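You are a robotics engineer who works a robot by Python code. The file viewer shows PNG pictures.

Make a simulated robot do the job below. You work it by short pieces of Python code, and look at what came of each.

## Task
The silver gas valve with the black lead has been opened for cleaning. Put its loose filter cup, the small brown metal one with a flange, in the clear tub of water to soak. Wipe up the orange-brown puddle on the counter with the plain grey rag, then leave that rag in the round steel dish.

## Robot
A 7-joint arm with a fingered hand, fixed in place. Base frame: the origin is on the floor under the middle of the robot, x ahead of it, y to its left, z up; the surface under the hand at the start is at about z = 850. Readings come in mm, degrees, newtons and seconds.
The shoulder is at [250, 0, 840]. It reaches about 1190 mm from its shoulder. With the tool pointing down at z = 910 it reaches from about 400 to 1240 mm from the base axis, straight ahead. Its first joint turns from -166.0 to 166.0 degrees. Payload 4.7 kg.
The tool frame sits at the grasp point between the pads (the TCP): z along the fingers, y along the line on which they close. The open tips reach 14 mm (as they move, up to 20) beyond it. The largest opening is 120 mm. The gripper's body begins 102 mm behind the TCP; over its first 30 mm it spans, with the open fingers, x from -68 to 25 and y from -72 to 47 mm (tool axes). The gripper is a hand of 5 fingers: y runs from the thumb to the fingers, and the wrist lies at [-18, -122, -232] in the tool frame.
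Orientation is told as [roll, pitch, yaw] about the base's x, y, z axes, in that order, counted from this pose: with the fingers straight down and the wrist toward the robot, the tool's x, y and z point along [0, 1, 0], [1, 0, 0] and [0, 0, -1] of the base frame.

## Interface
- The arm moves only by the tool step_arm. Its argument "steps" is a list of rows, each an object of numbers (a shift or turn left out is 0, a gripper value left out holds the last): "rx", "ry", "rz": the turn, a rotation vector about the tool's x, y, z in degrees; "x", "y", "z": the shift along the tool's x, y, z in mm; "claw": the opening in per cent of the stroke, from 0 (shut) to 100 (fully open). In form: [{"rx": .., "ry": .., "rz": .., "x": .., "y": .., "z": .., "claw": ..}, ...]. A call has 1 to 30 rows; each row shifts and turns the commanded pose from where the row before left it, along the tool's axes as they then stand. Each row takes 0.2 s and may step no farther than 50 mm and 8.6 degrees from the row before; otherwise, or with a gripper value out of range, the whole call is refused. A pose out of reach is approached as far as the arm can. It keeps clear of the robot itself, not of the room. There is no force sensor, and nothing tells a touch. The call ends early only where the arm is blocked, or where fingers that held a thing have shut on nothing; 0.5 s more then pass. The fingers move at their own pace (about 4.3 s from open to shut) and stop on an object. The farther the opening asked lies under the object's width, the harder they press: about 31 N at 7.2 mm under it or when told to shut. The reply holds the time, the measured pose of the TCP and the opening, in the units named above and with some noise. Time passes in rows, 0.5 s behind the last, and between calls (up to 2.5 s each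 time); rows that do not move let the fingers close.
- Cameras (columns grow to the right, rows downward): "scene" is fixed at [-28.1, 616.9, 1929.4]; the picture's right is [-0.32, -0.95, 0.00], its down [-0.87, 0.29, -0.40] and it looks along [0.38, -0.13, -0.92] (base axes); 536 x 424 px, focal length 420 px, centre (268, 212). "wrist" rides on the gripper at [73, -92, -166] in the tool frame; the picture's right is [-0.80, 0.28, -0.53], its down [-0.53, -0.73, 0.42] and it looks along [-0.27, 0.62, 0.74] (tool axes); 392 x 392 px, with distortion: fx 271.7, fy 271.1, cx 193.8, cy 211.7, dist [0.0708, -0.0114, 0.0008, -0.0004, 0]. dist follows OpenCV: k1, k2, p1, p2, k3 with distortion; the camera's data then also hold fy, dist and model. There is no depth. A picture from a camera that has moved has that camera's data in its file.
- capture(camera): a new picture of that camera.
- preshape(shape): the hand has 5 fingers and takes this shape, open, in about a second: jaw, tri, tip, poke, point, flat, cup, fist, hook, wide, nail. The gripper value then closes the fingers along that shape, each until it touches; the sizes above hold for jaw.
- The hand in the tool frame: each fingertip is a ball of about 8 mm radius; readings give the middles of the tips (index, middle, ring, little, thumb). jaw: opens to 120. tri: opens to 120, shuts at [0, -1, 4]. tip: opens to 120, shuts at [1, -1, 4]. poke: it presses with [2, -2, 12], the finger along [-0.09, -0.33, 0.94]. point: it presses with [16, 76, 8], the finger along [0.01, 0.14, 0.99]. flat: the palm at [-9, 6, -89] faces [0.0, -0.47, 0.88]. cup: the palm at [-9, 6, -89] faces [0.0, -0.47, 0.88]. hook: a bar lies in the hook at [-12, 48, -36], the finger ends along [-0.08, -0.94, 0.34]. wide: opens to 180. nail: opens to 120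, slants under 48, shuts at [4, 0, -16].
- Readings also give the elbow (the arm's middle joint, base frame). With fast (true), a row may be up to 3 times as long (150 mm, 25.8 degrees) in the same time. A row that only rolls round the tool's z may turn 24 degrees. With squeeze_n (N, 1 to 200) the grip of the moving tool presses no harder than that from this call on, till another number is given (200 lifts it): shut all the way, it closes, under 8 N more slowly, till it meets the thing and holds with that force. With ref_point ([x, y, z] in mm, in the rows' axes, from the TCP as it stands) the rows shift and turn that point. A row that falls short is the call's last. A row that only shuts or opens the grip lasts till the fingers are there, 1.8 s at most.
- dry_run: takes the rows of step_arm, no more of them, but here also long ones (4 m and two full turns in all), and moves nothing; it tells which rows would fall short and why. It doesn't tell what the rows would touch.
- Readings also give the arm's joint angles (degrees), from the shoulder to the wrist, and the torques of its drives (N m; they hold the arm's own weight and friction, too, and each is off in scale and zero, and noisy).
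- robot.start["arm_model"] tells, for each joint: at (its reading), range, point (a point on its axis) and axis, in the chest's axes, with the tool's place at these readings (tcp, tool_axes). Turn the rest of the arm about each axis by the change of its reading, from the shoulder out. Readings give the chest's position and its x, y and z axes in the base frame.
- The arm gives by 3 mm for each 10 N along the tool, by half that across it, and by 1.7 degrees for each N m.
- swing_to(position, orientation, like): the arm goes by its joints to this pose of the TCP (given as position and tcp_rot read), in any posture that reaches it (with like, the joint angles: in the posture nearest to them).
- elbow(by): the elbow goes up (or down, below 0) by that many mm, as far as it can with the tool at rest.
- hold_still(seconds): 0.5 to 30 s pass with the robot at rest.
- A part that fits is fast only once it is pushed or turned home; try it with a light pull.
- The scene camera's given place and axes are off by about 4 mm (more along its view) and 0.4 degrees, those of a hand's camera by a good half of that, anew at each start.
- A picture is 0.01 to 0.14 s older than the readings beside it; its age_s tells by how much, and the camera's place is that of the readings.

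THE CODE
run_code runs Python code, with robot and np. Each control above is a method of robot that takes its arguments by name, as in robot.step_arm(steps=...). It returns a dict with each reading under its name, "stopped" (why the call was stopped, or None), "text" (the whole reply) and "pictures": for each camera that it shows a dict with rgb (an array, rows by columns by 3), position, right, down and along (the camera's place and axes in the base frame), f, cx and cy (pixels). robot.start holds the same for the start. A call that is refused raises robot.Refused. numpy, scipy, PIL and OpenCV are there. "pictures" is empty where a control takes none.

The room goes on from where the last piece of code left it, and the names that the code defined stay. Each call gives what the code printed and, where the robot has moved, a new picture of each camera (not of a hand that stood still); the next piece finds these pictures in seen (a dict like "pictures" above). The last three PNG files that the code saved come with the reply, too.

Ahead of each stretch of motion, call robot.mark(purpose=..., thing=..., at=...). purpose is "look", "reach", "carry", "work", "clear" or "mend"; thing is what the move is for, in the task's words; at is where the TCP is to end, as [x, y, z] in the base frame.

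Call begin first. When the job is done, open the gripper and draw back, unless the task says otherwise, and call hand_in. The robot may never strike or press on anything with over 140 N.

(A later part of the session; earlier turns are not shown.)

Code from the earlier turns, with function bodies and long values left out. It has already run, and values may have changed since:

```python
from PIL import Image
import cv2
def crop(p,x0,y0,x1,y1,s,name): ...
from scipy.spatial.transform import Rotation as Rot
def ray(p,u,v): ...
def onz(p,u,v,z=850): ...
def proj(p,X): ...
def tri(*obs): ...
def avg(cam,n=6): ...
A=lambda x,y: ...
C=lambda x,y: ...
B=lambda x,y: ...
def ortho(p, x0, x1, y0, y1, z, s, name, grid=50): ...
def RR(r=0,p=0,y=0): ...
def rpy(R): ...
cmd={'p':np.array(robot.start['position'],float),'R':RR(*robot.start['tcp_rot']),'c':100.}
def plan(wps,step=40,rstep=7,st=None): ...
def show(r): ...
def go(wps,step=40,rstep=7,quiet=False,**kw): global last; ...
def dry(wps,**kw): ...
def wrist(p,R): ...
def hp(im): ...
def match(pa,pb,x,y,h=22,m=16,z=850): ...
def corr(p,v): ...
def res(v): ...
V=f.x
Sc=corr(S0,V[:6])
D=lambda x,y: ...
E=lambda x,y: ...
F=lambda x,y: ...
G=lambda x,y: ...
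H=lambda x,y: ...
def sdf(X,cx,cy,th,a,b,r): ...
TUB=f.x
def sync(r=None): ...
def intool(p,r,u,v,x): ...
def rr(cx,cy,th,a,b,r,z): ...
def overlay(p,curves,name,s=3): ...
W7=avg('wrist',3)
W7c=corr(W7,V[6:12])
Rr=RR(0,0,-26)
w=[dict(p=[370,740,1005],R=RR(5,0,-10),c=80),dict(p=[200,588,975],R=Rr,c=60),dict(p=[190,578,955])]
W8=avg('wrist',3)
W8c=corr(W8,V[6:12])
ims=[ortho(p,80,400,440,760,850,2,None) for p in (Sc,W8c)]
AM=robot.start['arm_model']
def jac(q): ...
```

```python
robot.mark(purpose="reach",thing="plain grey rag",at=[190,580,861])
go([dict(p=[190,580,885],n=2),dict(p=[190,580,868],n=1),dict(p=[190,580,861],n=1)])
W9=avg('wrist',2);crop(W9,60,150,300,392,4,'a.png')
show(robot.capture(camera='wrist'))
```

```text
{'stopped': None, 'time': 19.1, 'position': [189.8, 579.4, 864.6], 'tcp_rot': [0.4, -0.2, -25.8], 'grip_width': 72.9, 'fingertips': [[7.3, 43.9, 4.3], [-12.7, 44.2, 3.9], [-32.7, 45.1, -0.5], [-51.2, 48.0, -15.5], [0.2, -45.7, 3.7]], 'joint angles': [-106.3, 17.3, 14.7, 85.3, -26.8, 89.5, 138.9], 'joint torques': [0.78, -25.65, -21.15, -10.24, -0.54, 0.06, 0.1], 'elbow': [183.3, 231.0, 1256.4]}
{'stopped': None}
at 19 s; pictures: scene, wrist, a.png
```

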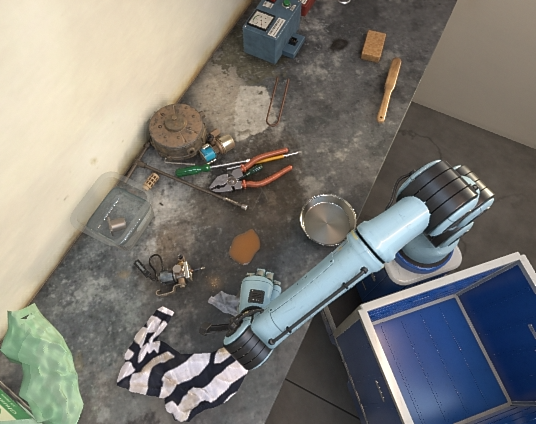

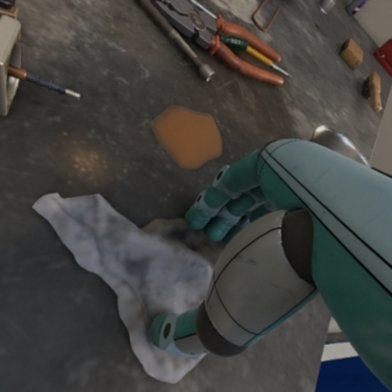

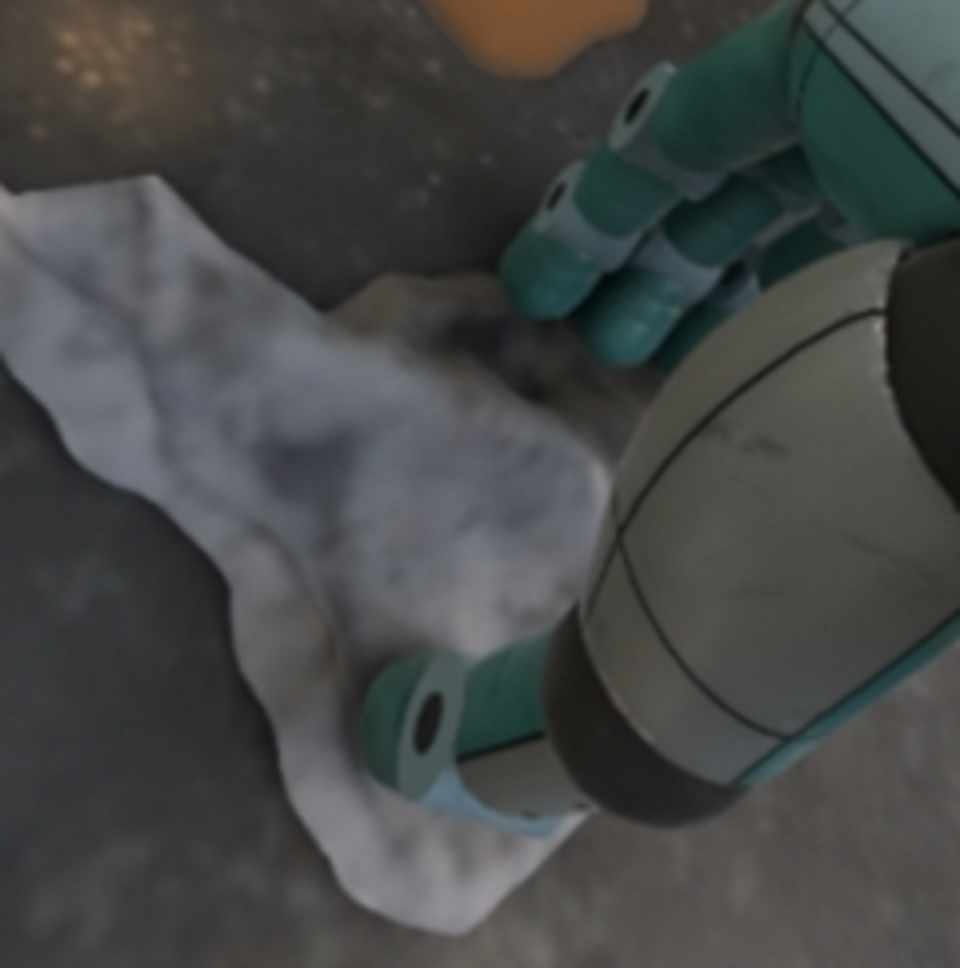

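```python
go([dict(c=0,n=1),dict(n=4)],squeeze_n=30)
W10=avg('wrist',2);crop(W10,60,150,300,392,4,'a.png')
```

```text
{'stopped': None, 'time': 23.6, 'position': [189.5, 579.8, 865.0], 'tcp_rot': [0.1, 0.2, -25.8], 'grip_width': 0.2, 'fingertips': [[7.4, 4.6, 5.0], [-14.8, -1.1, 4.5], [-33.0, 1.4, -0.2], [-51.1, 2.6, -14.6], [0.5, -9.1, 3.8]], 'joint angles': [-106.2, 17.2, 14.7, 85.3, -26.5, 89.4, 138.6], 'joint torques': [2.69, -25.84, -20.59, -9.39, -1.2, 0.82, 0.19], 'elbow': [182.8, 228.6, 1256.6]}
at 24 s; pictures: scene, wrist, a.png
```

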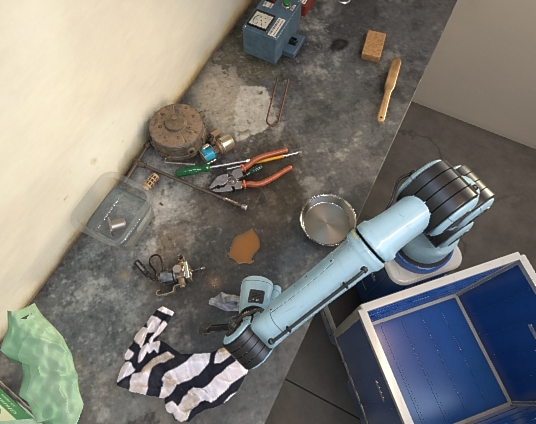

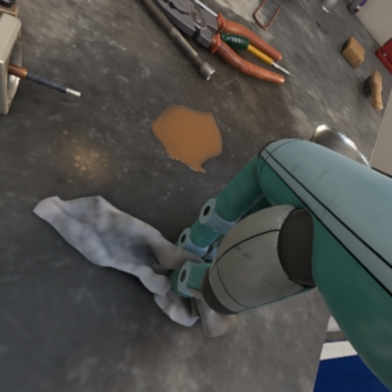

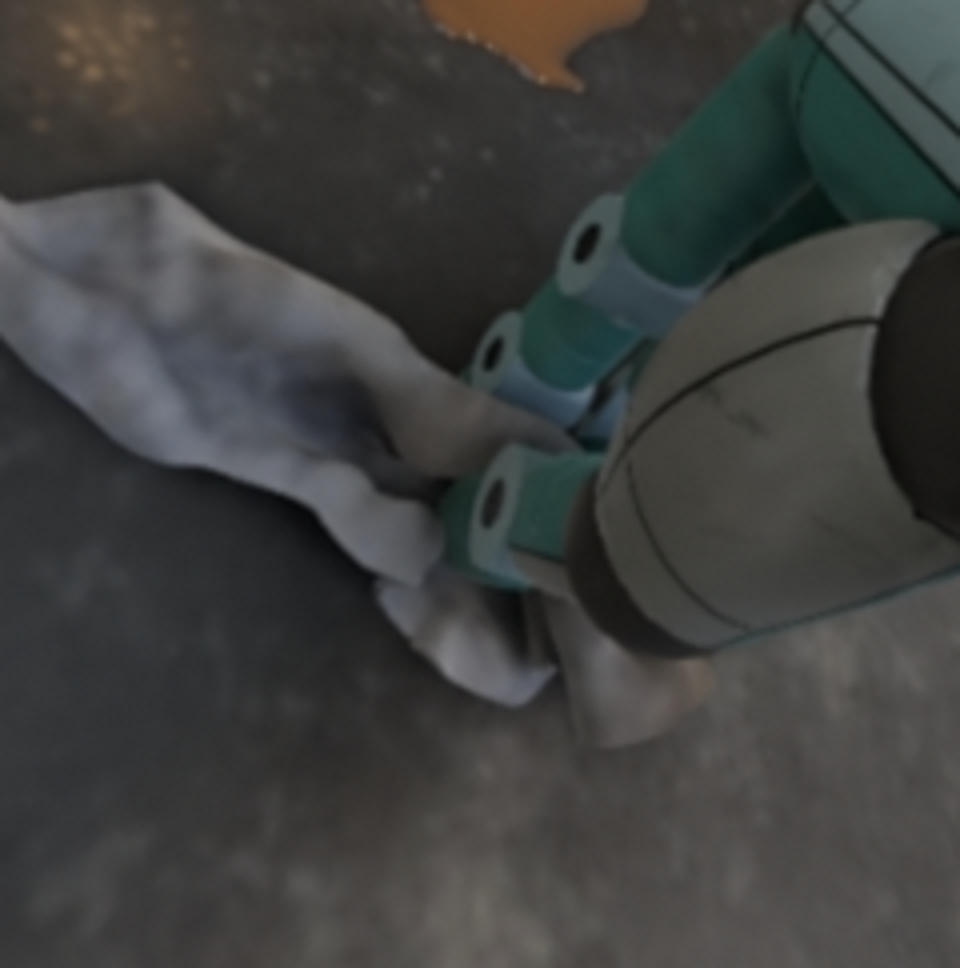

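```python
S10=avg('scene',3)
robot.mark(purpose="carry",thing="plain grey rag",at=[265,585,895])
go([dict(p=[192,580,880],n=1),dict(p=[215,580,905],n=1),dict(p=[262,583,900],n=2)])
W11=avg('wrist',2);crop(W11,0,80,300,392,3.5,'a.png')
S11=avg('scene',3);crop(S11,170,200,320,350,6,'b.png');crop(S10,170,200,320,350,6,'c.png')
```

```text
{'stopped': None, 'time': 24.9, 'position': [259.8, 580.3, 900.7], 'tcp_rot': [-0.2, 0.0, -25.7], 'grip_width': 0.2, 'fingertips': [[7.4, 4.6, 5.0], [-14.8, -1.1, 4.5], [-33.0, 1.4, -0.2], [-51.1, 2.6, -14.6], [0.5, -9.1, 3.8]], 'joint angles': [-99.9, 14.6, 13.8, 85.7, -29.1, 89.8, 132.0], 'joint torques': [1.11, -29.28, -23.81, -12.33, -1.47, 0.99, 0.26], 'elbow': [214.9, 213.0, 1270.5]}
at 25 s; pictures: scene, wrist, a.png, b.png, c.png
```

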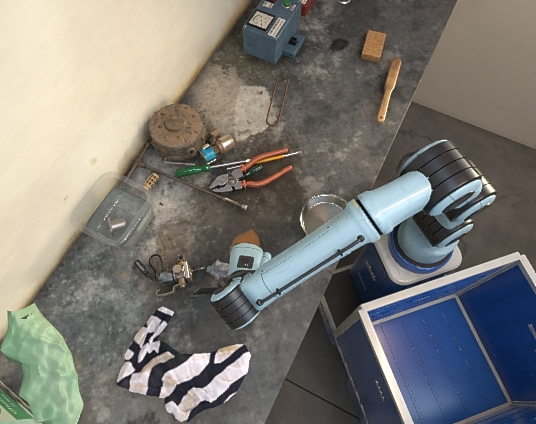

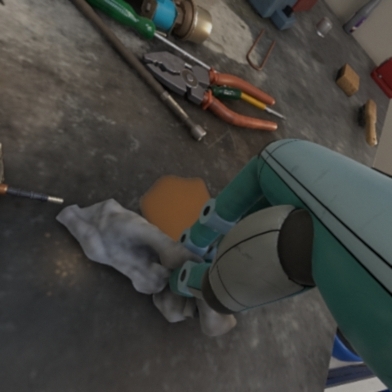

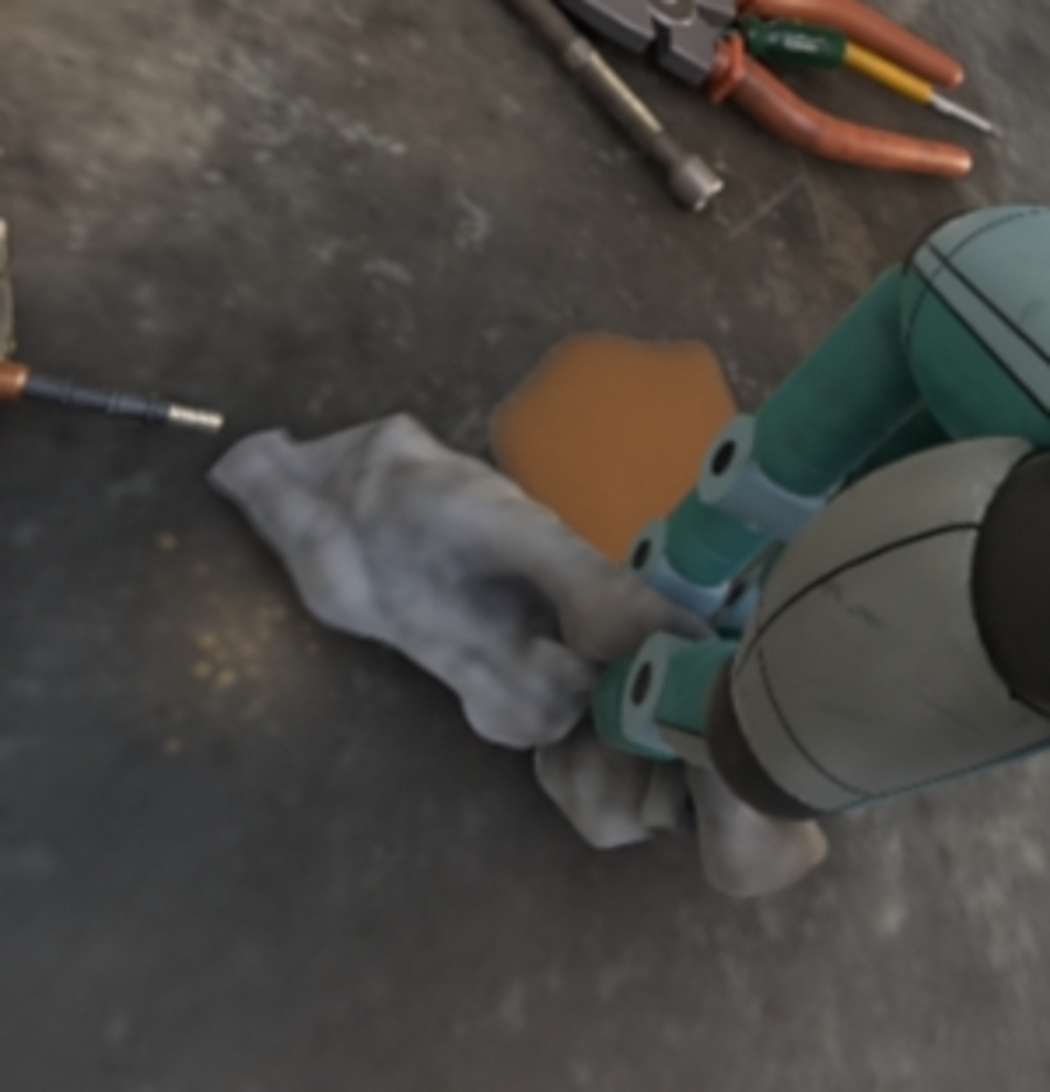

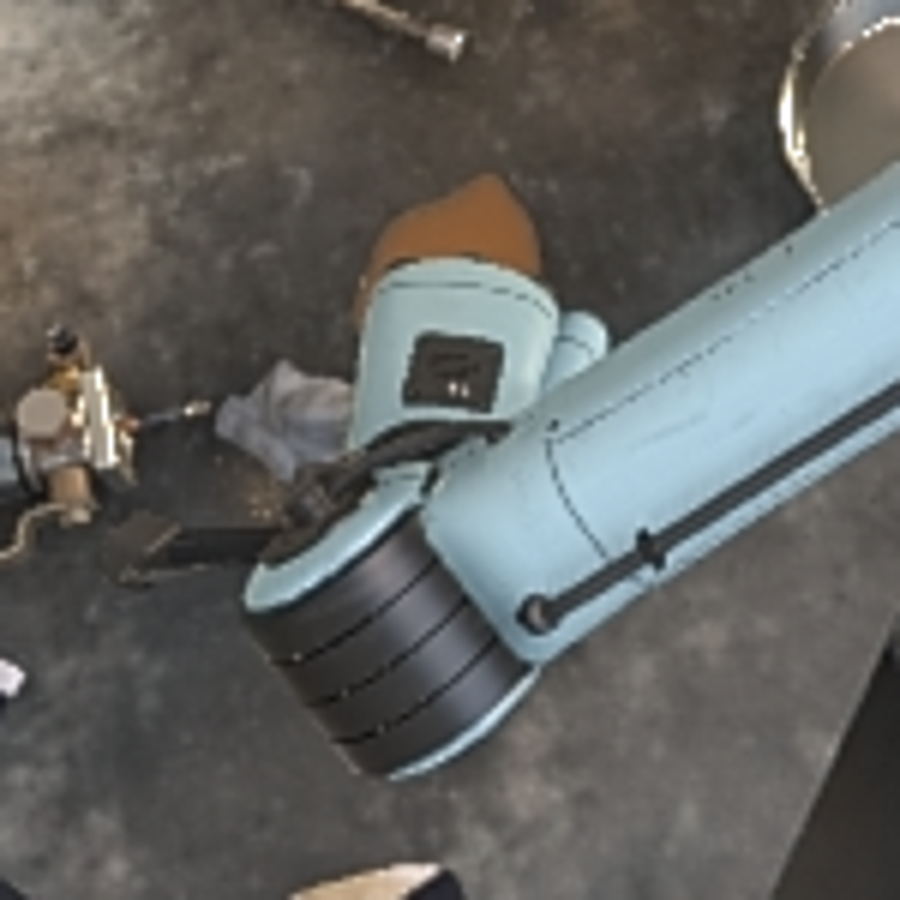

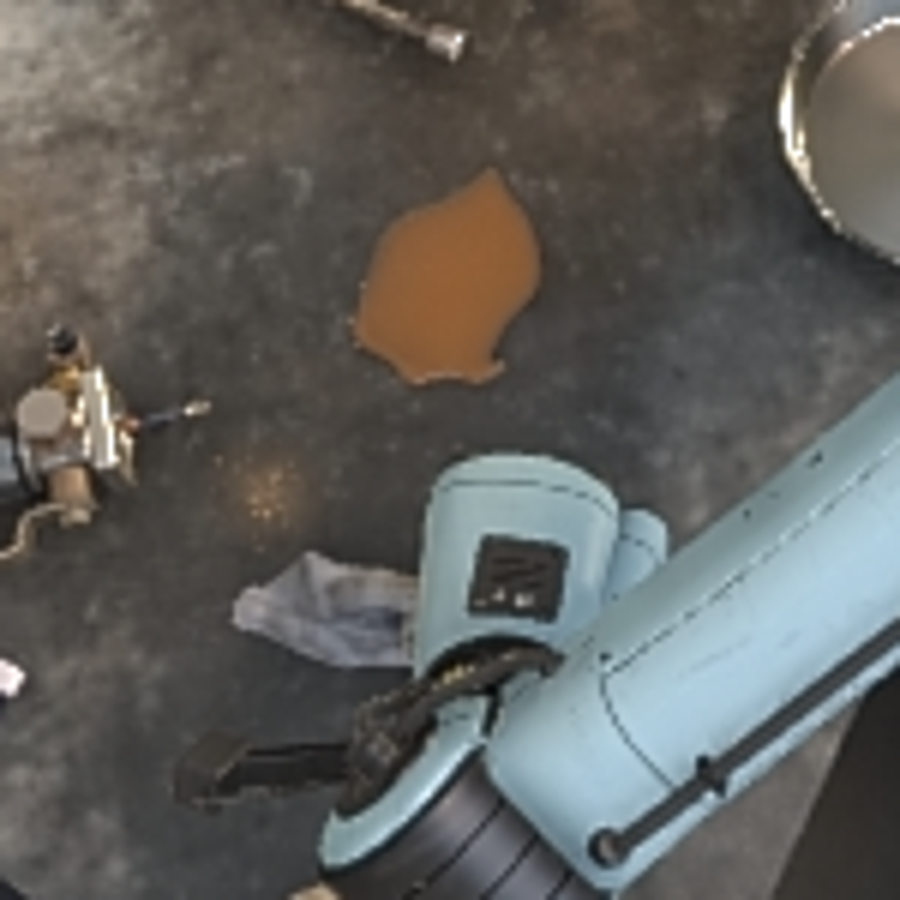

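```python
W11c=corr(W11,V[6:12])
print(tri((Sc,170+218/6-.5,200+425/6-.5),(W11c,210/3.5-.5,80+475/3.5-.5)),tri((Sc,170+283/6-.5,200+360/6-.5),(W11c,402/3.5-.5,80+413/3.5-.5)))
robot.mark(purpose="work",thing="orange-brown puddle",at=[386,510,864])
go([dict(p=[268,568,875],n=1),dict(p=[272,565,864],n=1),dict(p=[386,510,864],step=10)])
W12=avg('wrist',2);crop(W12,0,80,300,392,3.5,'a.png')
S12=avg('scene',3);crop(S12,170,180,320,330,6,'b.png')
```

```text
(array([306.8, 666.4, 864.9]), [np.float64(0.8), np.float64(0.8)]) (array([320.9, 631.7, 881. ]), [np.float64(0.7), np.float64(0.7)])
{'stopped': None, 'time': 28.7, 'position': [384.8, 509.0, 865.2], 'tcp_rot': [-0.1, 0.0, -25.7], 'grip_width': 0.2, 'fingertips': [[7.4, 4.6, 5.0], [-14.8, -1.1, 4.5], [-33.0, 1.4, -0.2], [-51.1, 2.6, -14.6], [0.5, -9.1, 3.8]], 'joint angles': [-88.1, 4.7, 18.7, 98.5, -34.2, 77.6, 127.3], 'joint torques': [1.7, -22.82, -21.7, -11.51, -1.56, 0.95, 0.17], 'elbow': [254.1, 156.6, 1290.4]}
at 29 s; pictures: scene, wrist, a.png, b.png
```

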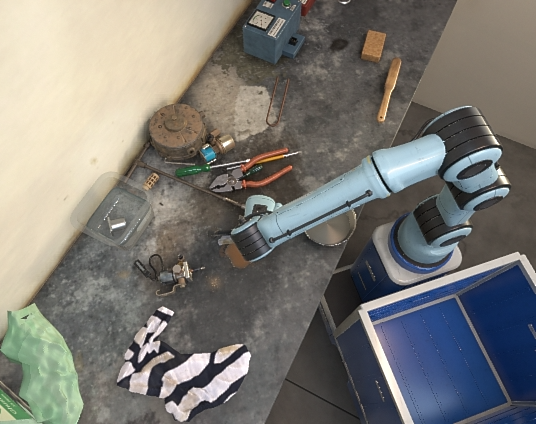

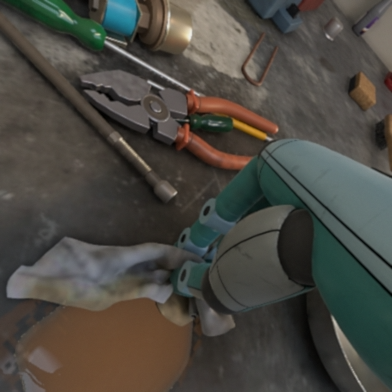

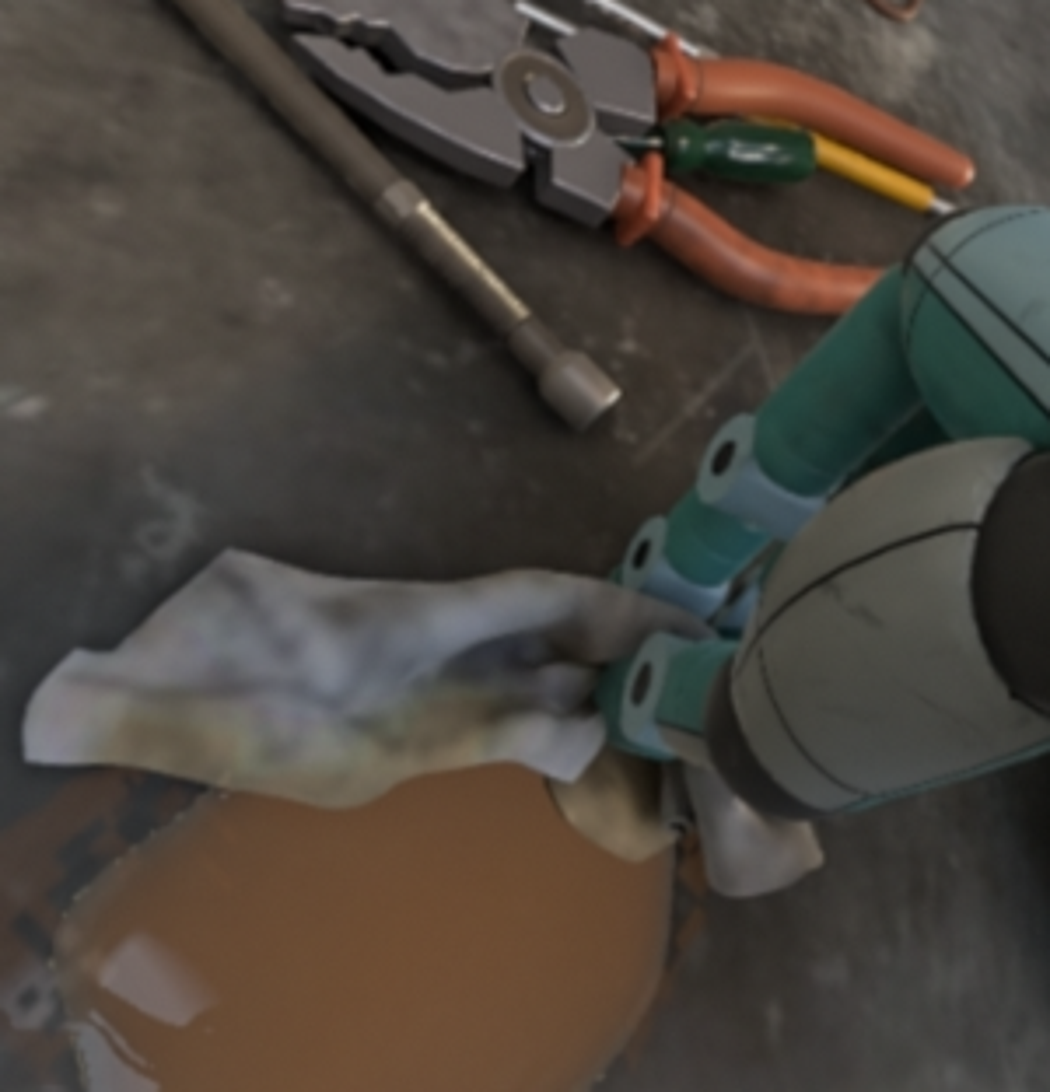

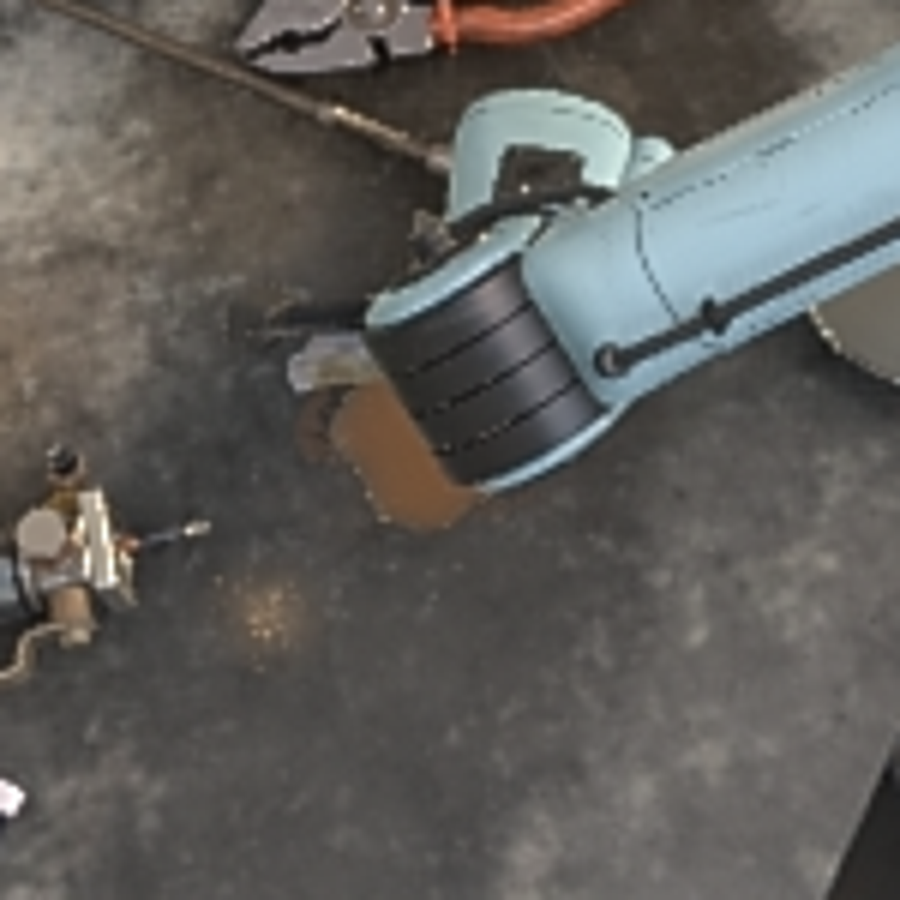

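```python
W12c=corr(W12,V[6:12])
robot.mark(purpose="work",thing="orange-brown puddle",at=[262,578,864])
go([dict(p=[372,528,864],step=6),dict(p=[262,578,864],step=5)])
W13=avg('wrist',2);W13c=corr(W13,V[6:12]);crop(W13,0,80,300,392,3.5,'a.png')
Image.fromarray(np.hstack([ortho(p,240,440,460,660,848,3,None) for p in (W12c,W13c)])).save('b.png')
```

```text
{'stopped': None, 'time': 35.0, 'position': [262.7, 576.9, 865.1], 'tcp_rot': [0.0, -0.2, -25.8], 'grip_width': 0.2, 'fingertips': [[7.4, 4.6, 5.0], [-14.8, -1.1, 4.5], [-33.0, 1.4, -0.2], [-51.1, 2.6, -14.6], [0.5, -9.1, 3.8]], 'joint angles': [-99.8, 14.2, 16.7, 87.2, -29.4, 86.2, 134.0], 'joint torques': [0.82, -26.62, -22.59, -11.21, -0.85, 0.54, 0.1], 'elbow': [211.4, 216.8, 1263.2]}
at 35 s; pictures: scene, wrist, a.png, b.png
```

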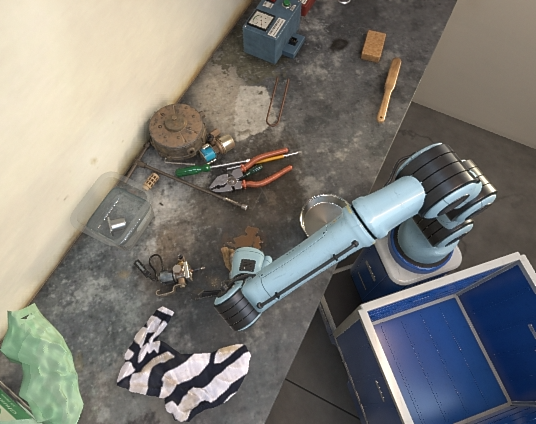

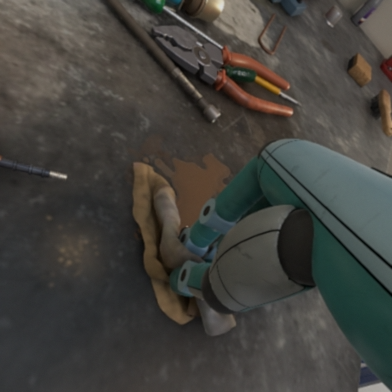

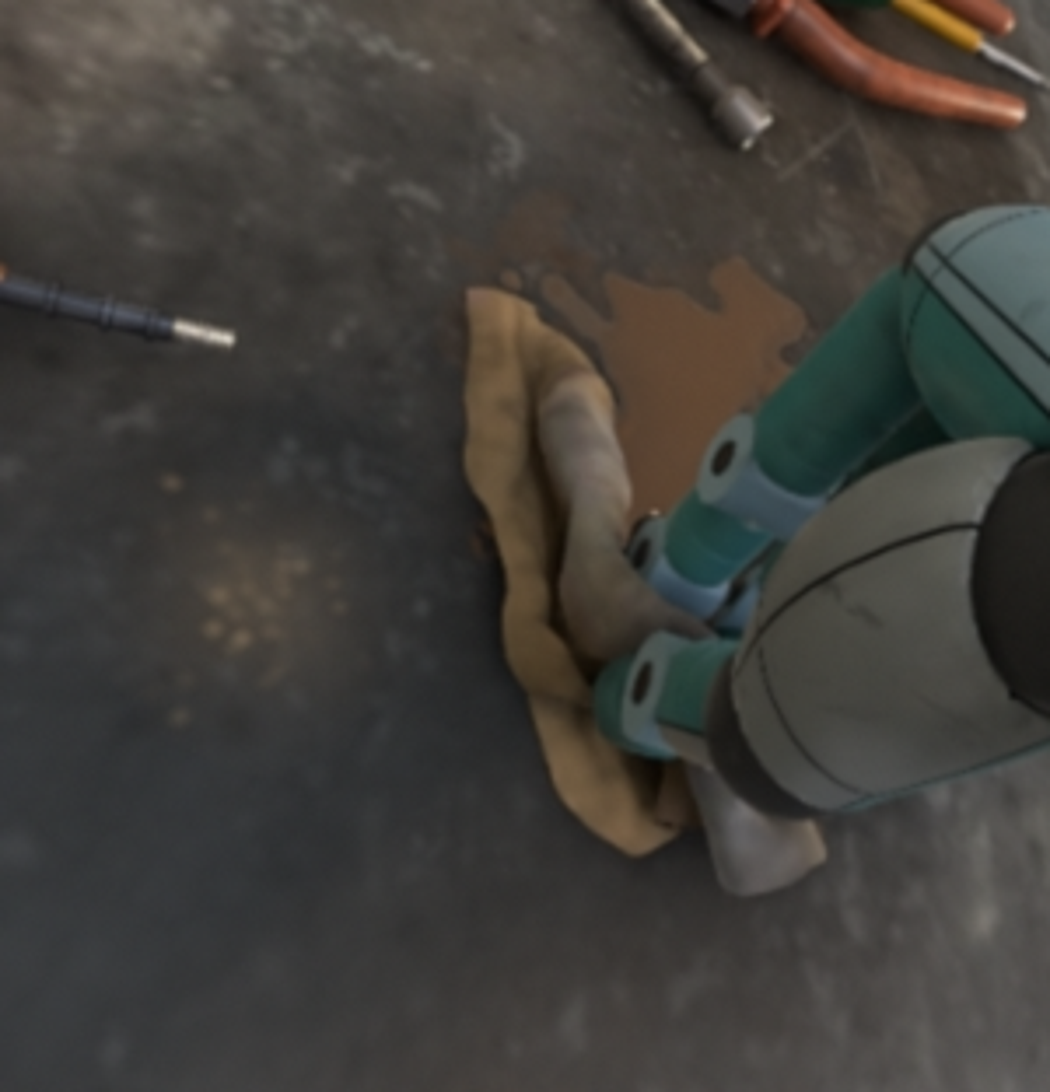

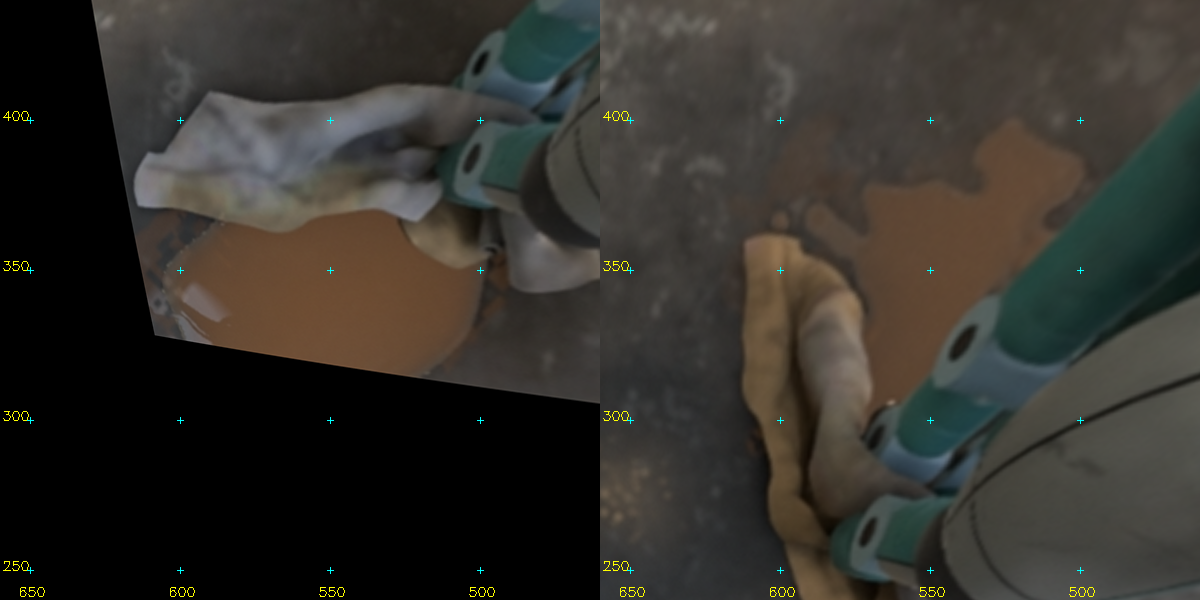

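```python
robot.mark(purpose="work",thing="orange-brown puddle",at=[405,535,863])
go([dict(p=[325,582,863.5],step=6),dict(p=[380,565,863.5],step=6),dict(p=[405,535,863.5],step=6)])
W14=avg('wrist',2);W14c=corr(W14,V[6:12]);crop(W14,0,120,300,392,3.5,'a.png')
S14=avg('scene',3);crop(S14,170,180,320,330,6,'b.png')
```

```text
{'stopped': None, 'time': 41.1, 'position': [404.3, 533.2, 865.6], 'tcp_rot': [0.0, -0.1, -25.8], 'grip_width': 0.2, 'fingertips': [[7.4, 4.6, 5.0], [-14.8, -1.1, 4.5], [-33.0, 1.4, -0.2], [-51.1, 2.6, -14.6], [0.5, -9.1, 3.8]], 'joint angles': [-86.3, 7.5, 19.0, 94.2, -34.8, 77.7, 125.2], 'joint torques': [1.76, -24.2, -20.96, -10.11, -1.36, 1.06, 0.08], 'elbow': [263.0, 178.7, 1281.9]}
at 41 s; pictures: scene, wrist, a.png, b.png
```

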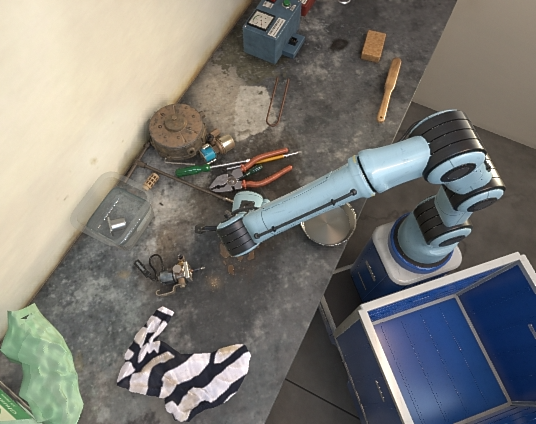

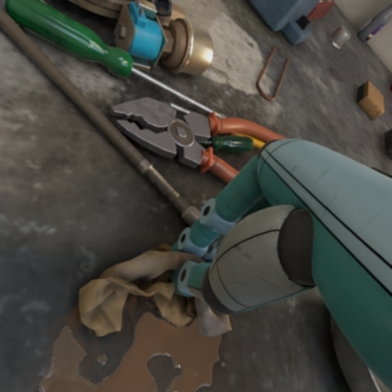

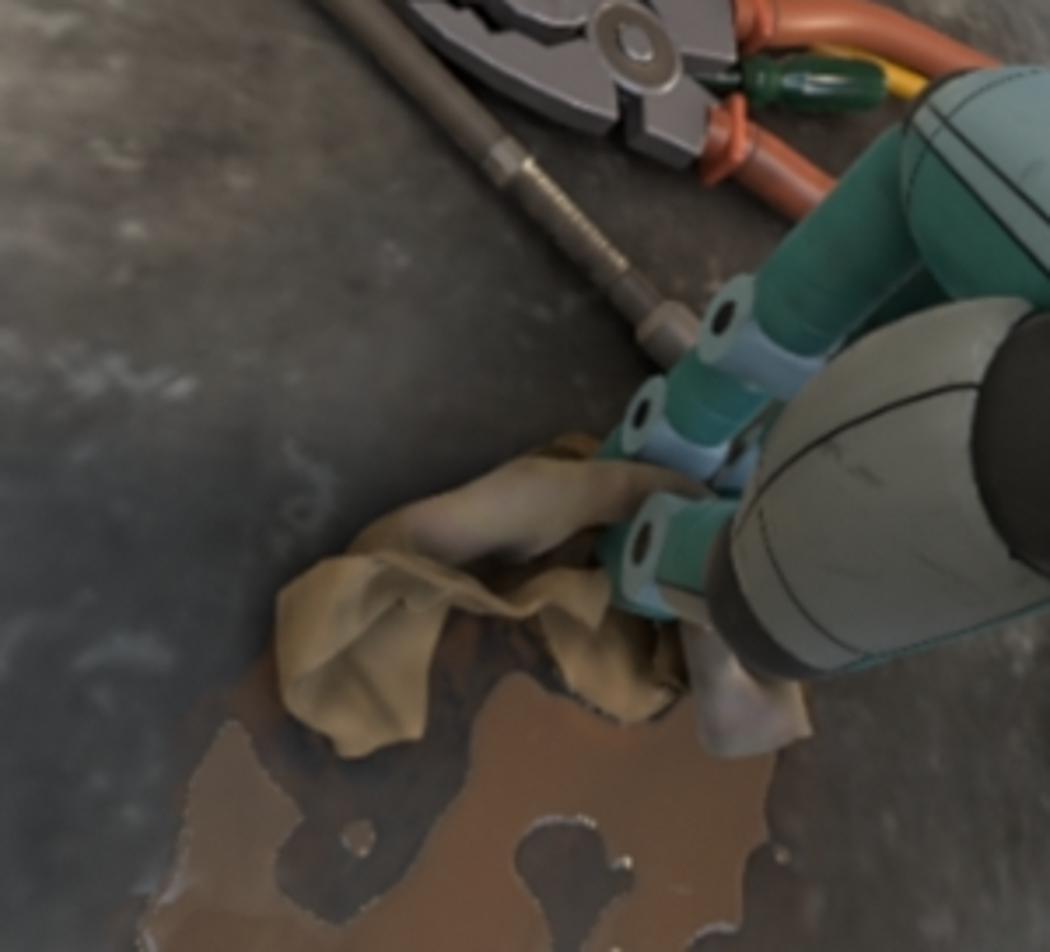

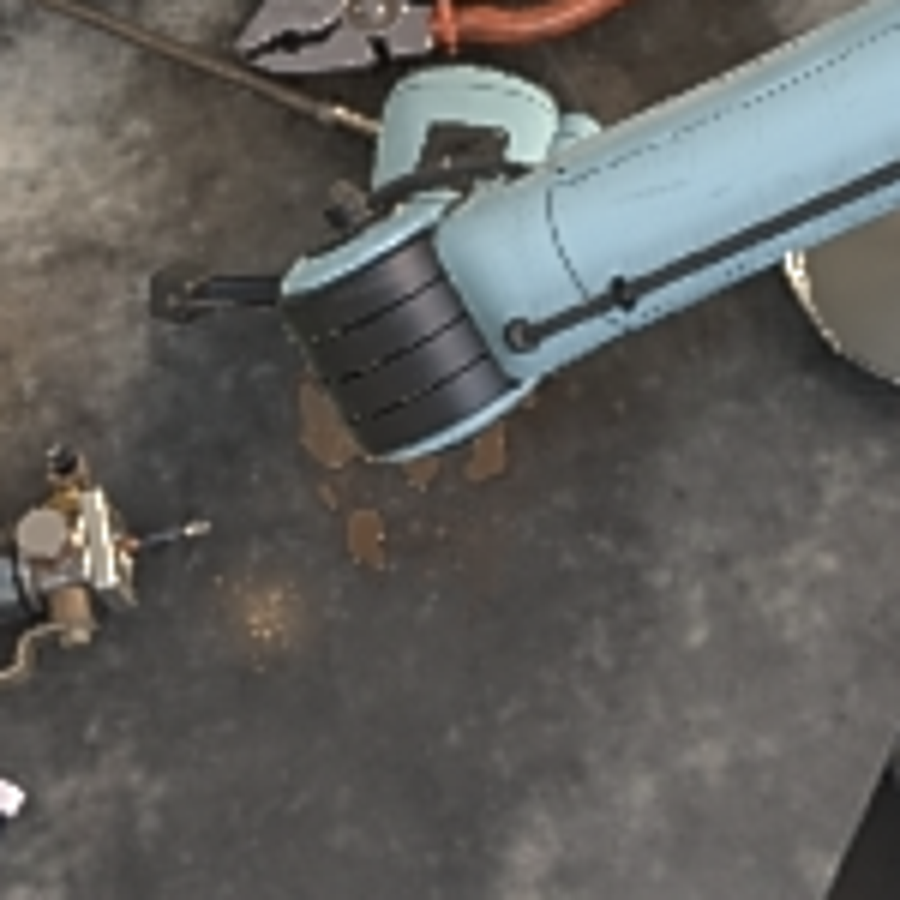

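```python
r=robot.hold_still(seconds=8)
W15=avg('wrist',3);W15c=corr(W15,V[6:12])
S15=avg('scene',3);S15c=corr(S15,V[:6])
def cr(p,x0,y0,x1,y1,s): return cv2.resize(np.asarray(p['rgb'])[y0:y1,x0:x1].astype(np.uint8),None,fx=s,fy=s,interpolation=cv2.INTER_CUBIC)
def bright(im,g=1.7): return (im.astype(float)*g).clip(0,255).astype(np.uint8)
Image.fromarray(bright(np.vstack([cr(p,10,230,290,392,3.5) for p in (W14,W15)]))).save('a.png')
Image.fromarray(bright(np.hstack([ortho(p,240,440,460,660,848,3,None) for p in (S15c,W15c)]))).save('b.png')
```

```text
at 49 s; pictures: scene, wrist, a.png, b.png
```

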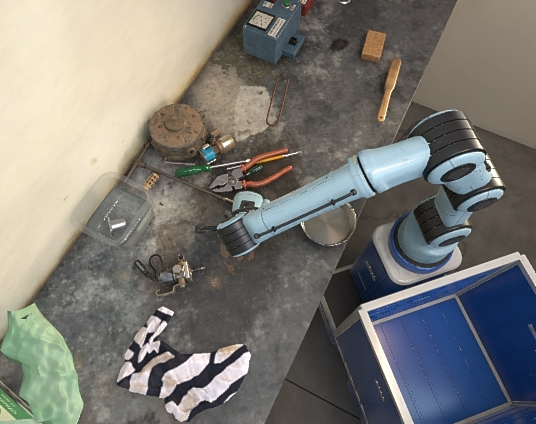

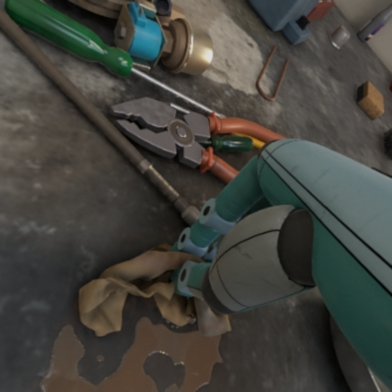

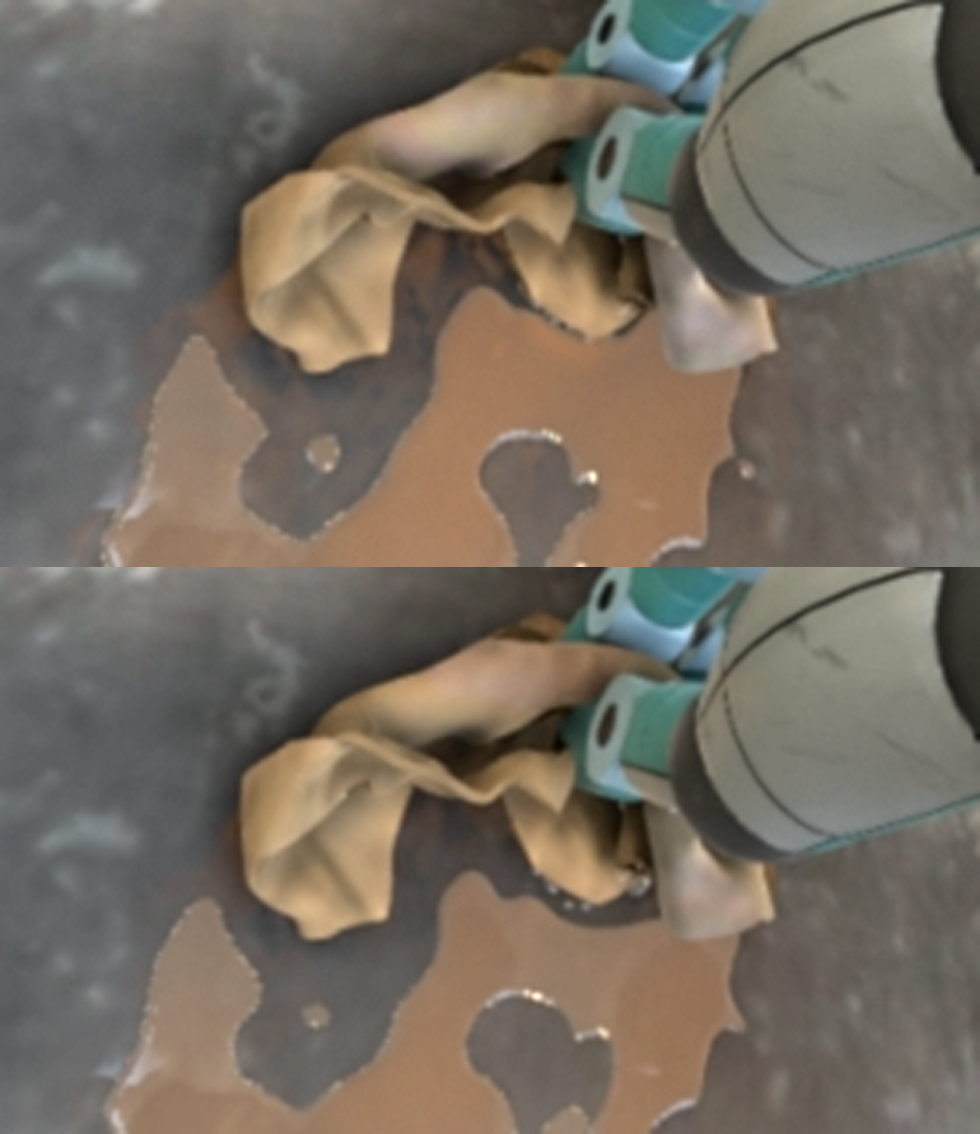

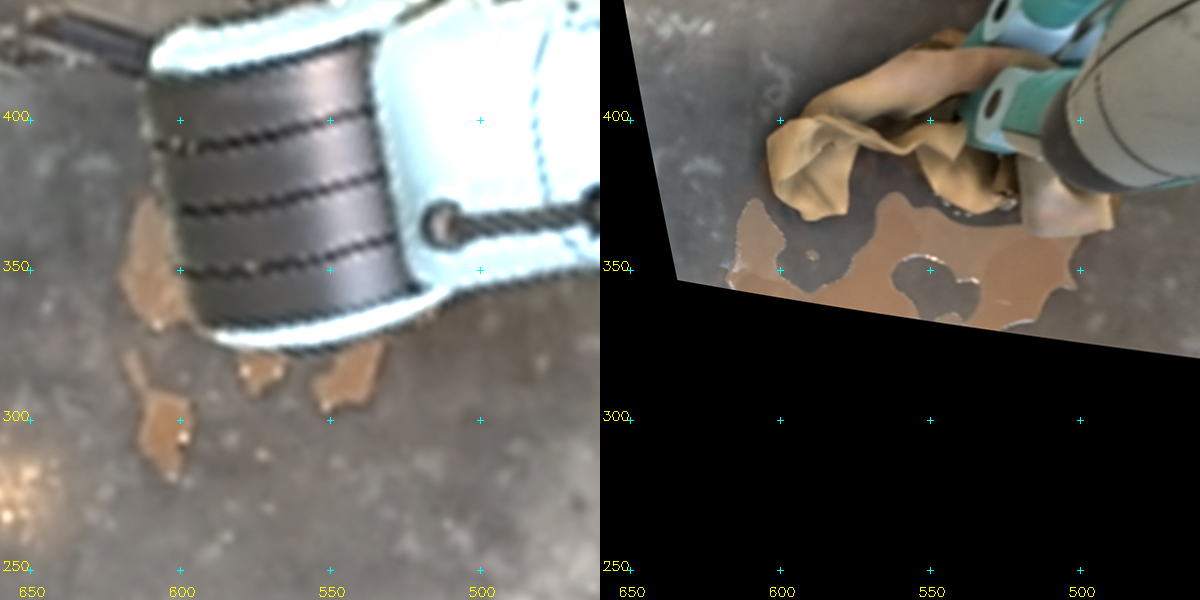

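```python
robot.mark(purpose="work",thing="orange-brown puddle",at=[285,600,865])
go([dict(p=[372,532,865],step=3),dict(p=[330,550,865],step=3),dict(p=[285,600,865],step=9)][:2])
go([dict(p=[305,580,865],step=3),dict(p=[285,600,865],step=3)])
W16=avg('wrist',3);W16c=corr(W16,V[6:12])
S16=avg('scene',3);S16c=corr(S16,V[:6])
Image.fromarray(bright(cr(W16,20,100,320,392,3.5))).save('a.png')
Image.fromarray(bright(np.hstack([ortho(p,240,440,460,660,848,3,None) for p in (S16c,W16c)]))).save('b.png')
```

```text
{'stopped': None, 'time': 55.1, 'position': [329.8, 550.1, 866.8], 'tcp_rot': [-0.1, -0.2, -25.8], 'grip_width': 0.2, 'fingertips': [[7.4, 4.6, 5.0], [-14.8, -1.1, 4.5], [-33.0, 1.4, -0.2], [-51.1, 2.6, -14.6], [0.5, -9.1, 3.8]], 'joint angles': [-93.8, 9.3, 18.7, 91.8, -31.9, 82.1, 130.3], 'joint torques': [0.84, -25.97, -23.52, -12.09, -1.27, 1.0, 0.22], 'elbow': [237.2, 190.4, 1275.9]}
{'stopped': None, 'time': 60.3, 'position': [285.0, 598.5, 865.0], 'tcp_rot': [-0.1, -0.2, -25.8], 'grip_width': 0.2, 'fingertips': [[7.4, 4.6, 5.0], [-14.8, -1.1, 4.5], [-33.0, 1.4, -0.2], [-51.1, 2.6, -14.6], [0.5, -9.1, 3.8]], 'joint angles': [-97.5, 16.1, 16.9, 83.9, -30.3, 86.2, 131.6], 'joint torques': [0.84, -28.74, -24.72, -12.28, -1.2, 0.96, 0.16], 'elbow': [217.4, 235.0, 1257.0]}
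at 60 s; pictures: scene, wrist, a.png, b.png
```

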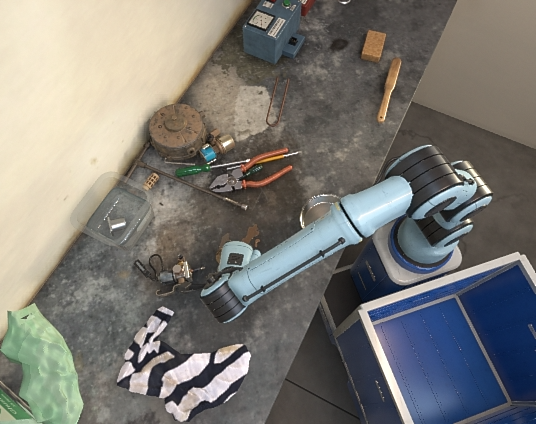

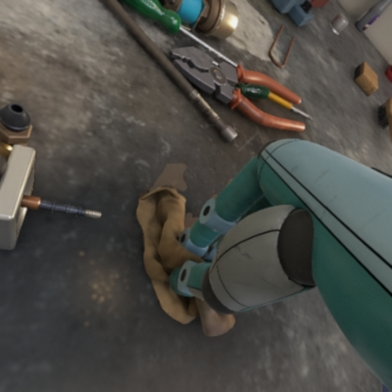

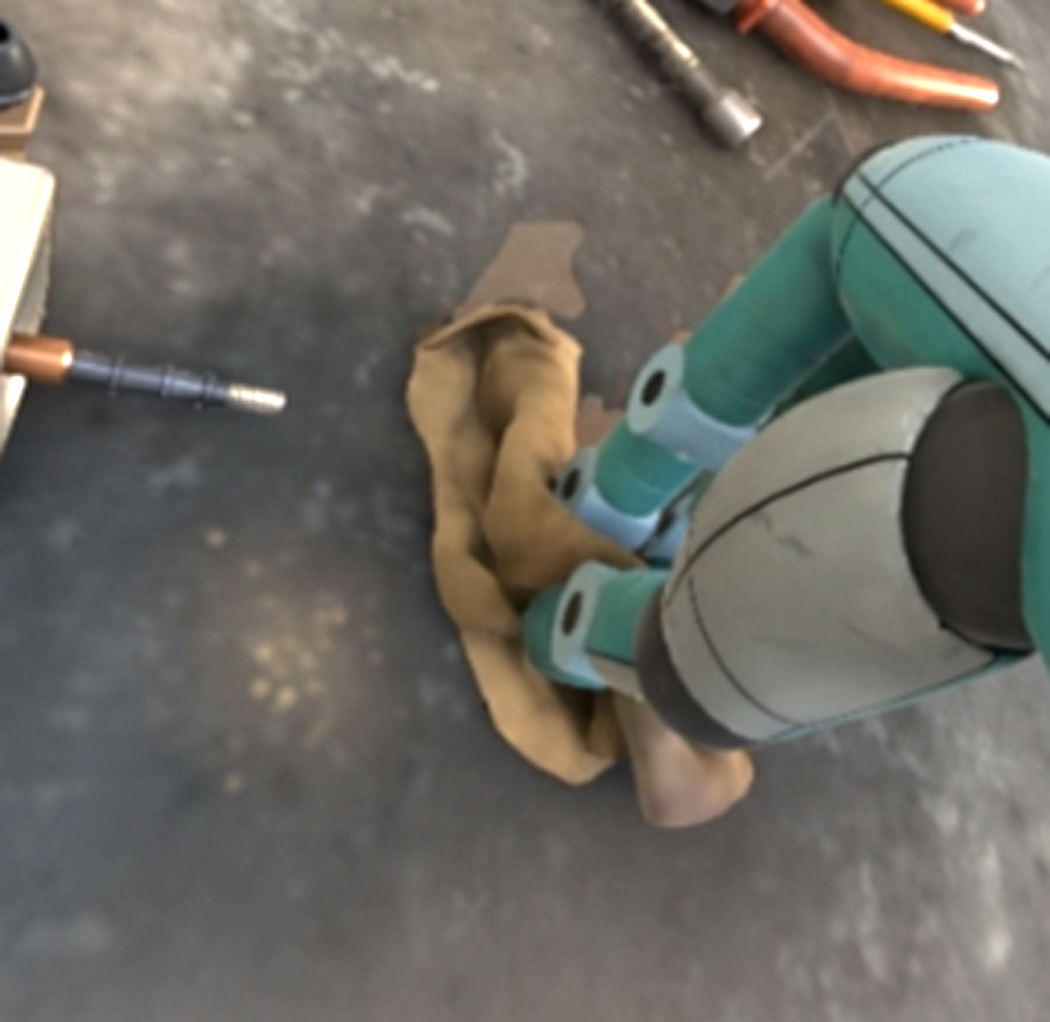

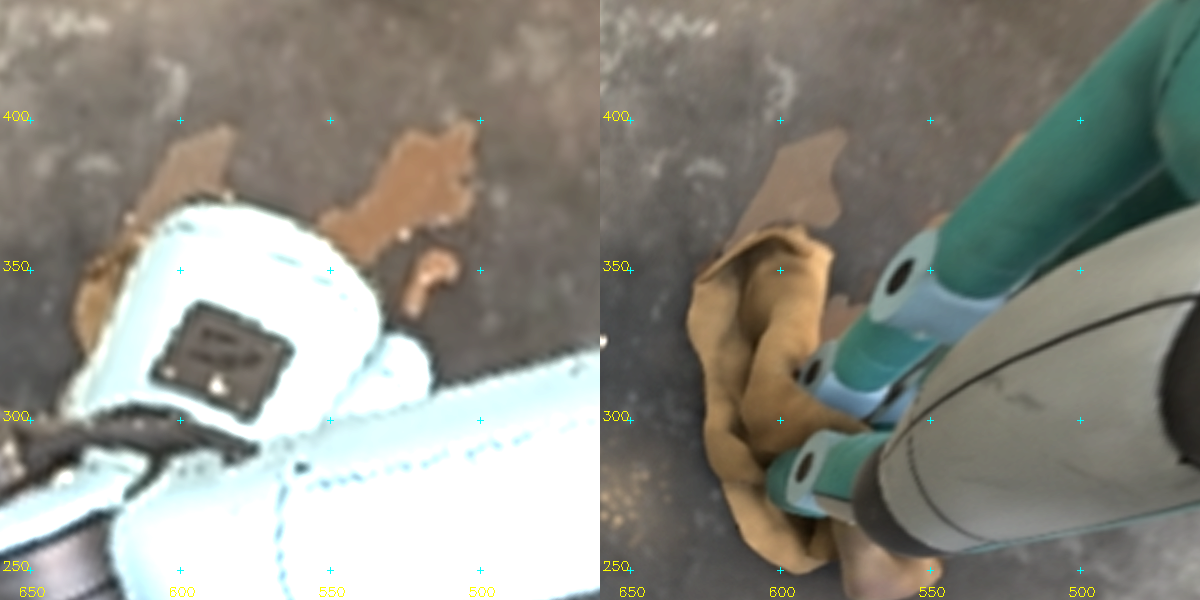

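```python
robot.mark(purpose="work",thing="orange-brown puddle",at=[345,558,866])
go([dict(p=[385,600,866],R=RR(0,0,15),n=26),dict(p=[392,590,866],n=4)],quiet=True)
Wa=avg('wrist',2)
go([dict(p=[400,552,866],n=14),dict(p=[375,555,866],n=12)],quiet=True)
Wb=avg('wrist',2)
go([dict(p=[345,558,866],n=12)])
W17=avg('wrist',3);W17c=corr(W17,V[6:12])
S17=avg('scene',3);S17c=corr(S17,V[:6])
Image.fromarray(bright(np.hstack([ortho(corr(p,V[6:12]),240,440,460,660,848,3,None) for p in (Wa,Wb)]))).save('a.png')
Image.fromarray(bright(np.hstack([ortho(p,240,440,460,660,848,3,None) for p in (S17c,W17c)]))).save('b.png')
```

```text
{'stopped': None, 'time': 75.0, 'position': [343.7, 555.6, 865.7], 'tcp_rot': [0.2, 0.2, 15.0], 'grip_width': 0.2, 'fingertips': [[9.4, 4.6, 5.0], [-14.8, -1.1, 4.5], [-33.0, 1.4, -0.2], [-51.1, 2.6, -14.6], [0.5, -9.1, 3.8]], 'joint angles': [-92.2, 0.3, 18.9, 104.0, -44.5, 56.5, 102.7], 'joint torques': [0.25, -22.55, -21.93, -11.97, -1.24, 0.47, 0.12], 'elbow': [245.6, 122.4, 1299.1]}
at 75 s; pictures: scene, wrist, a.png, b.png
```

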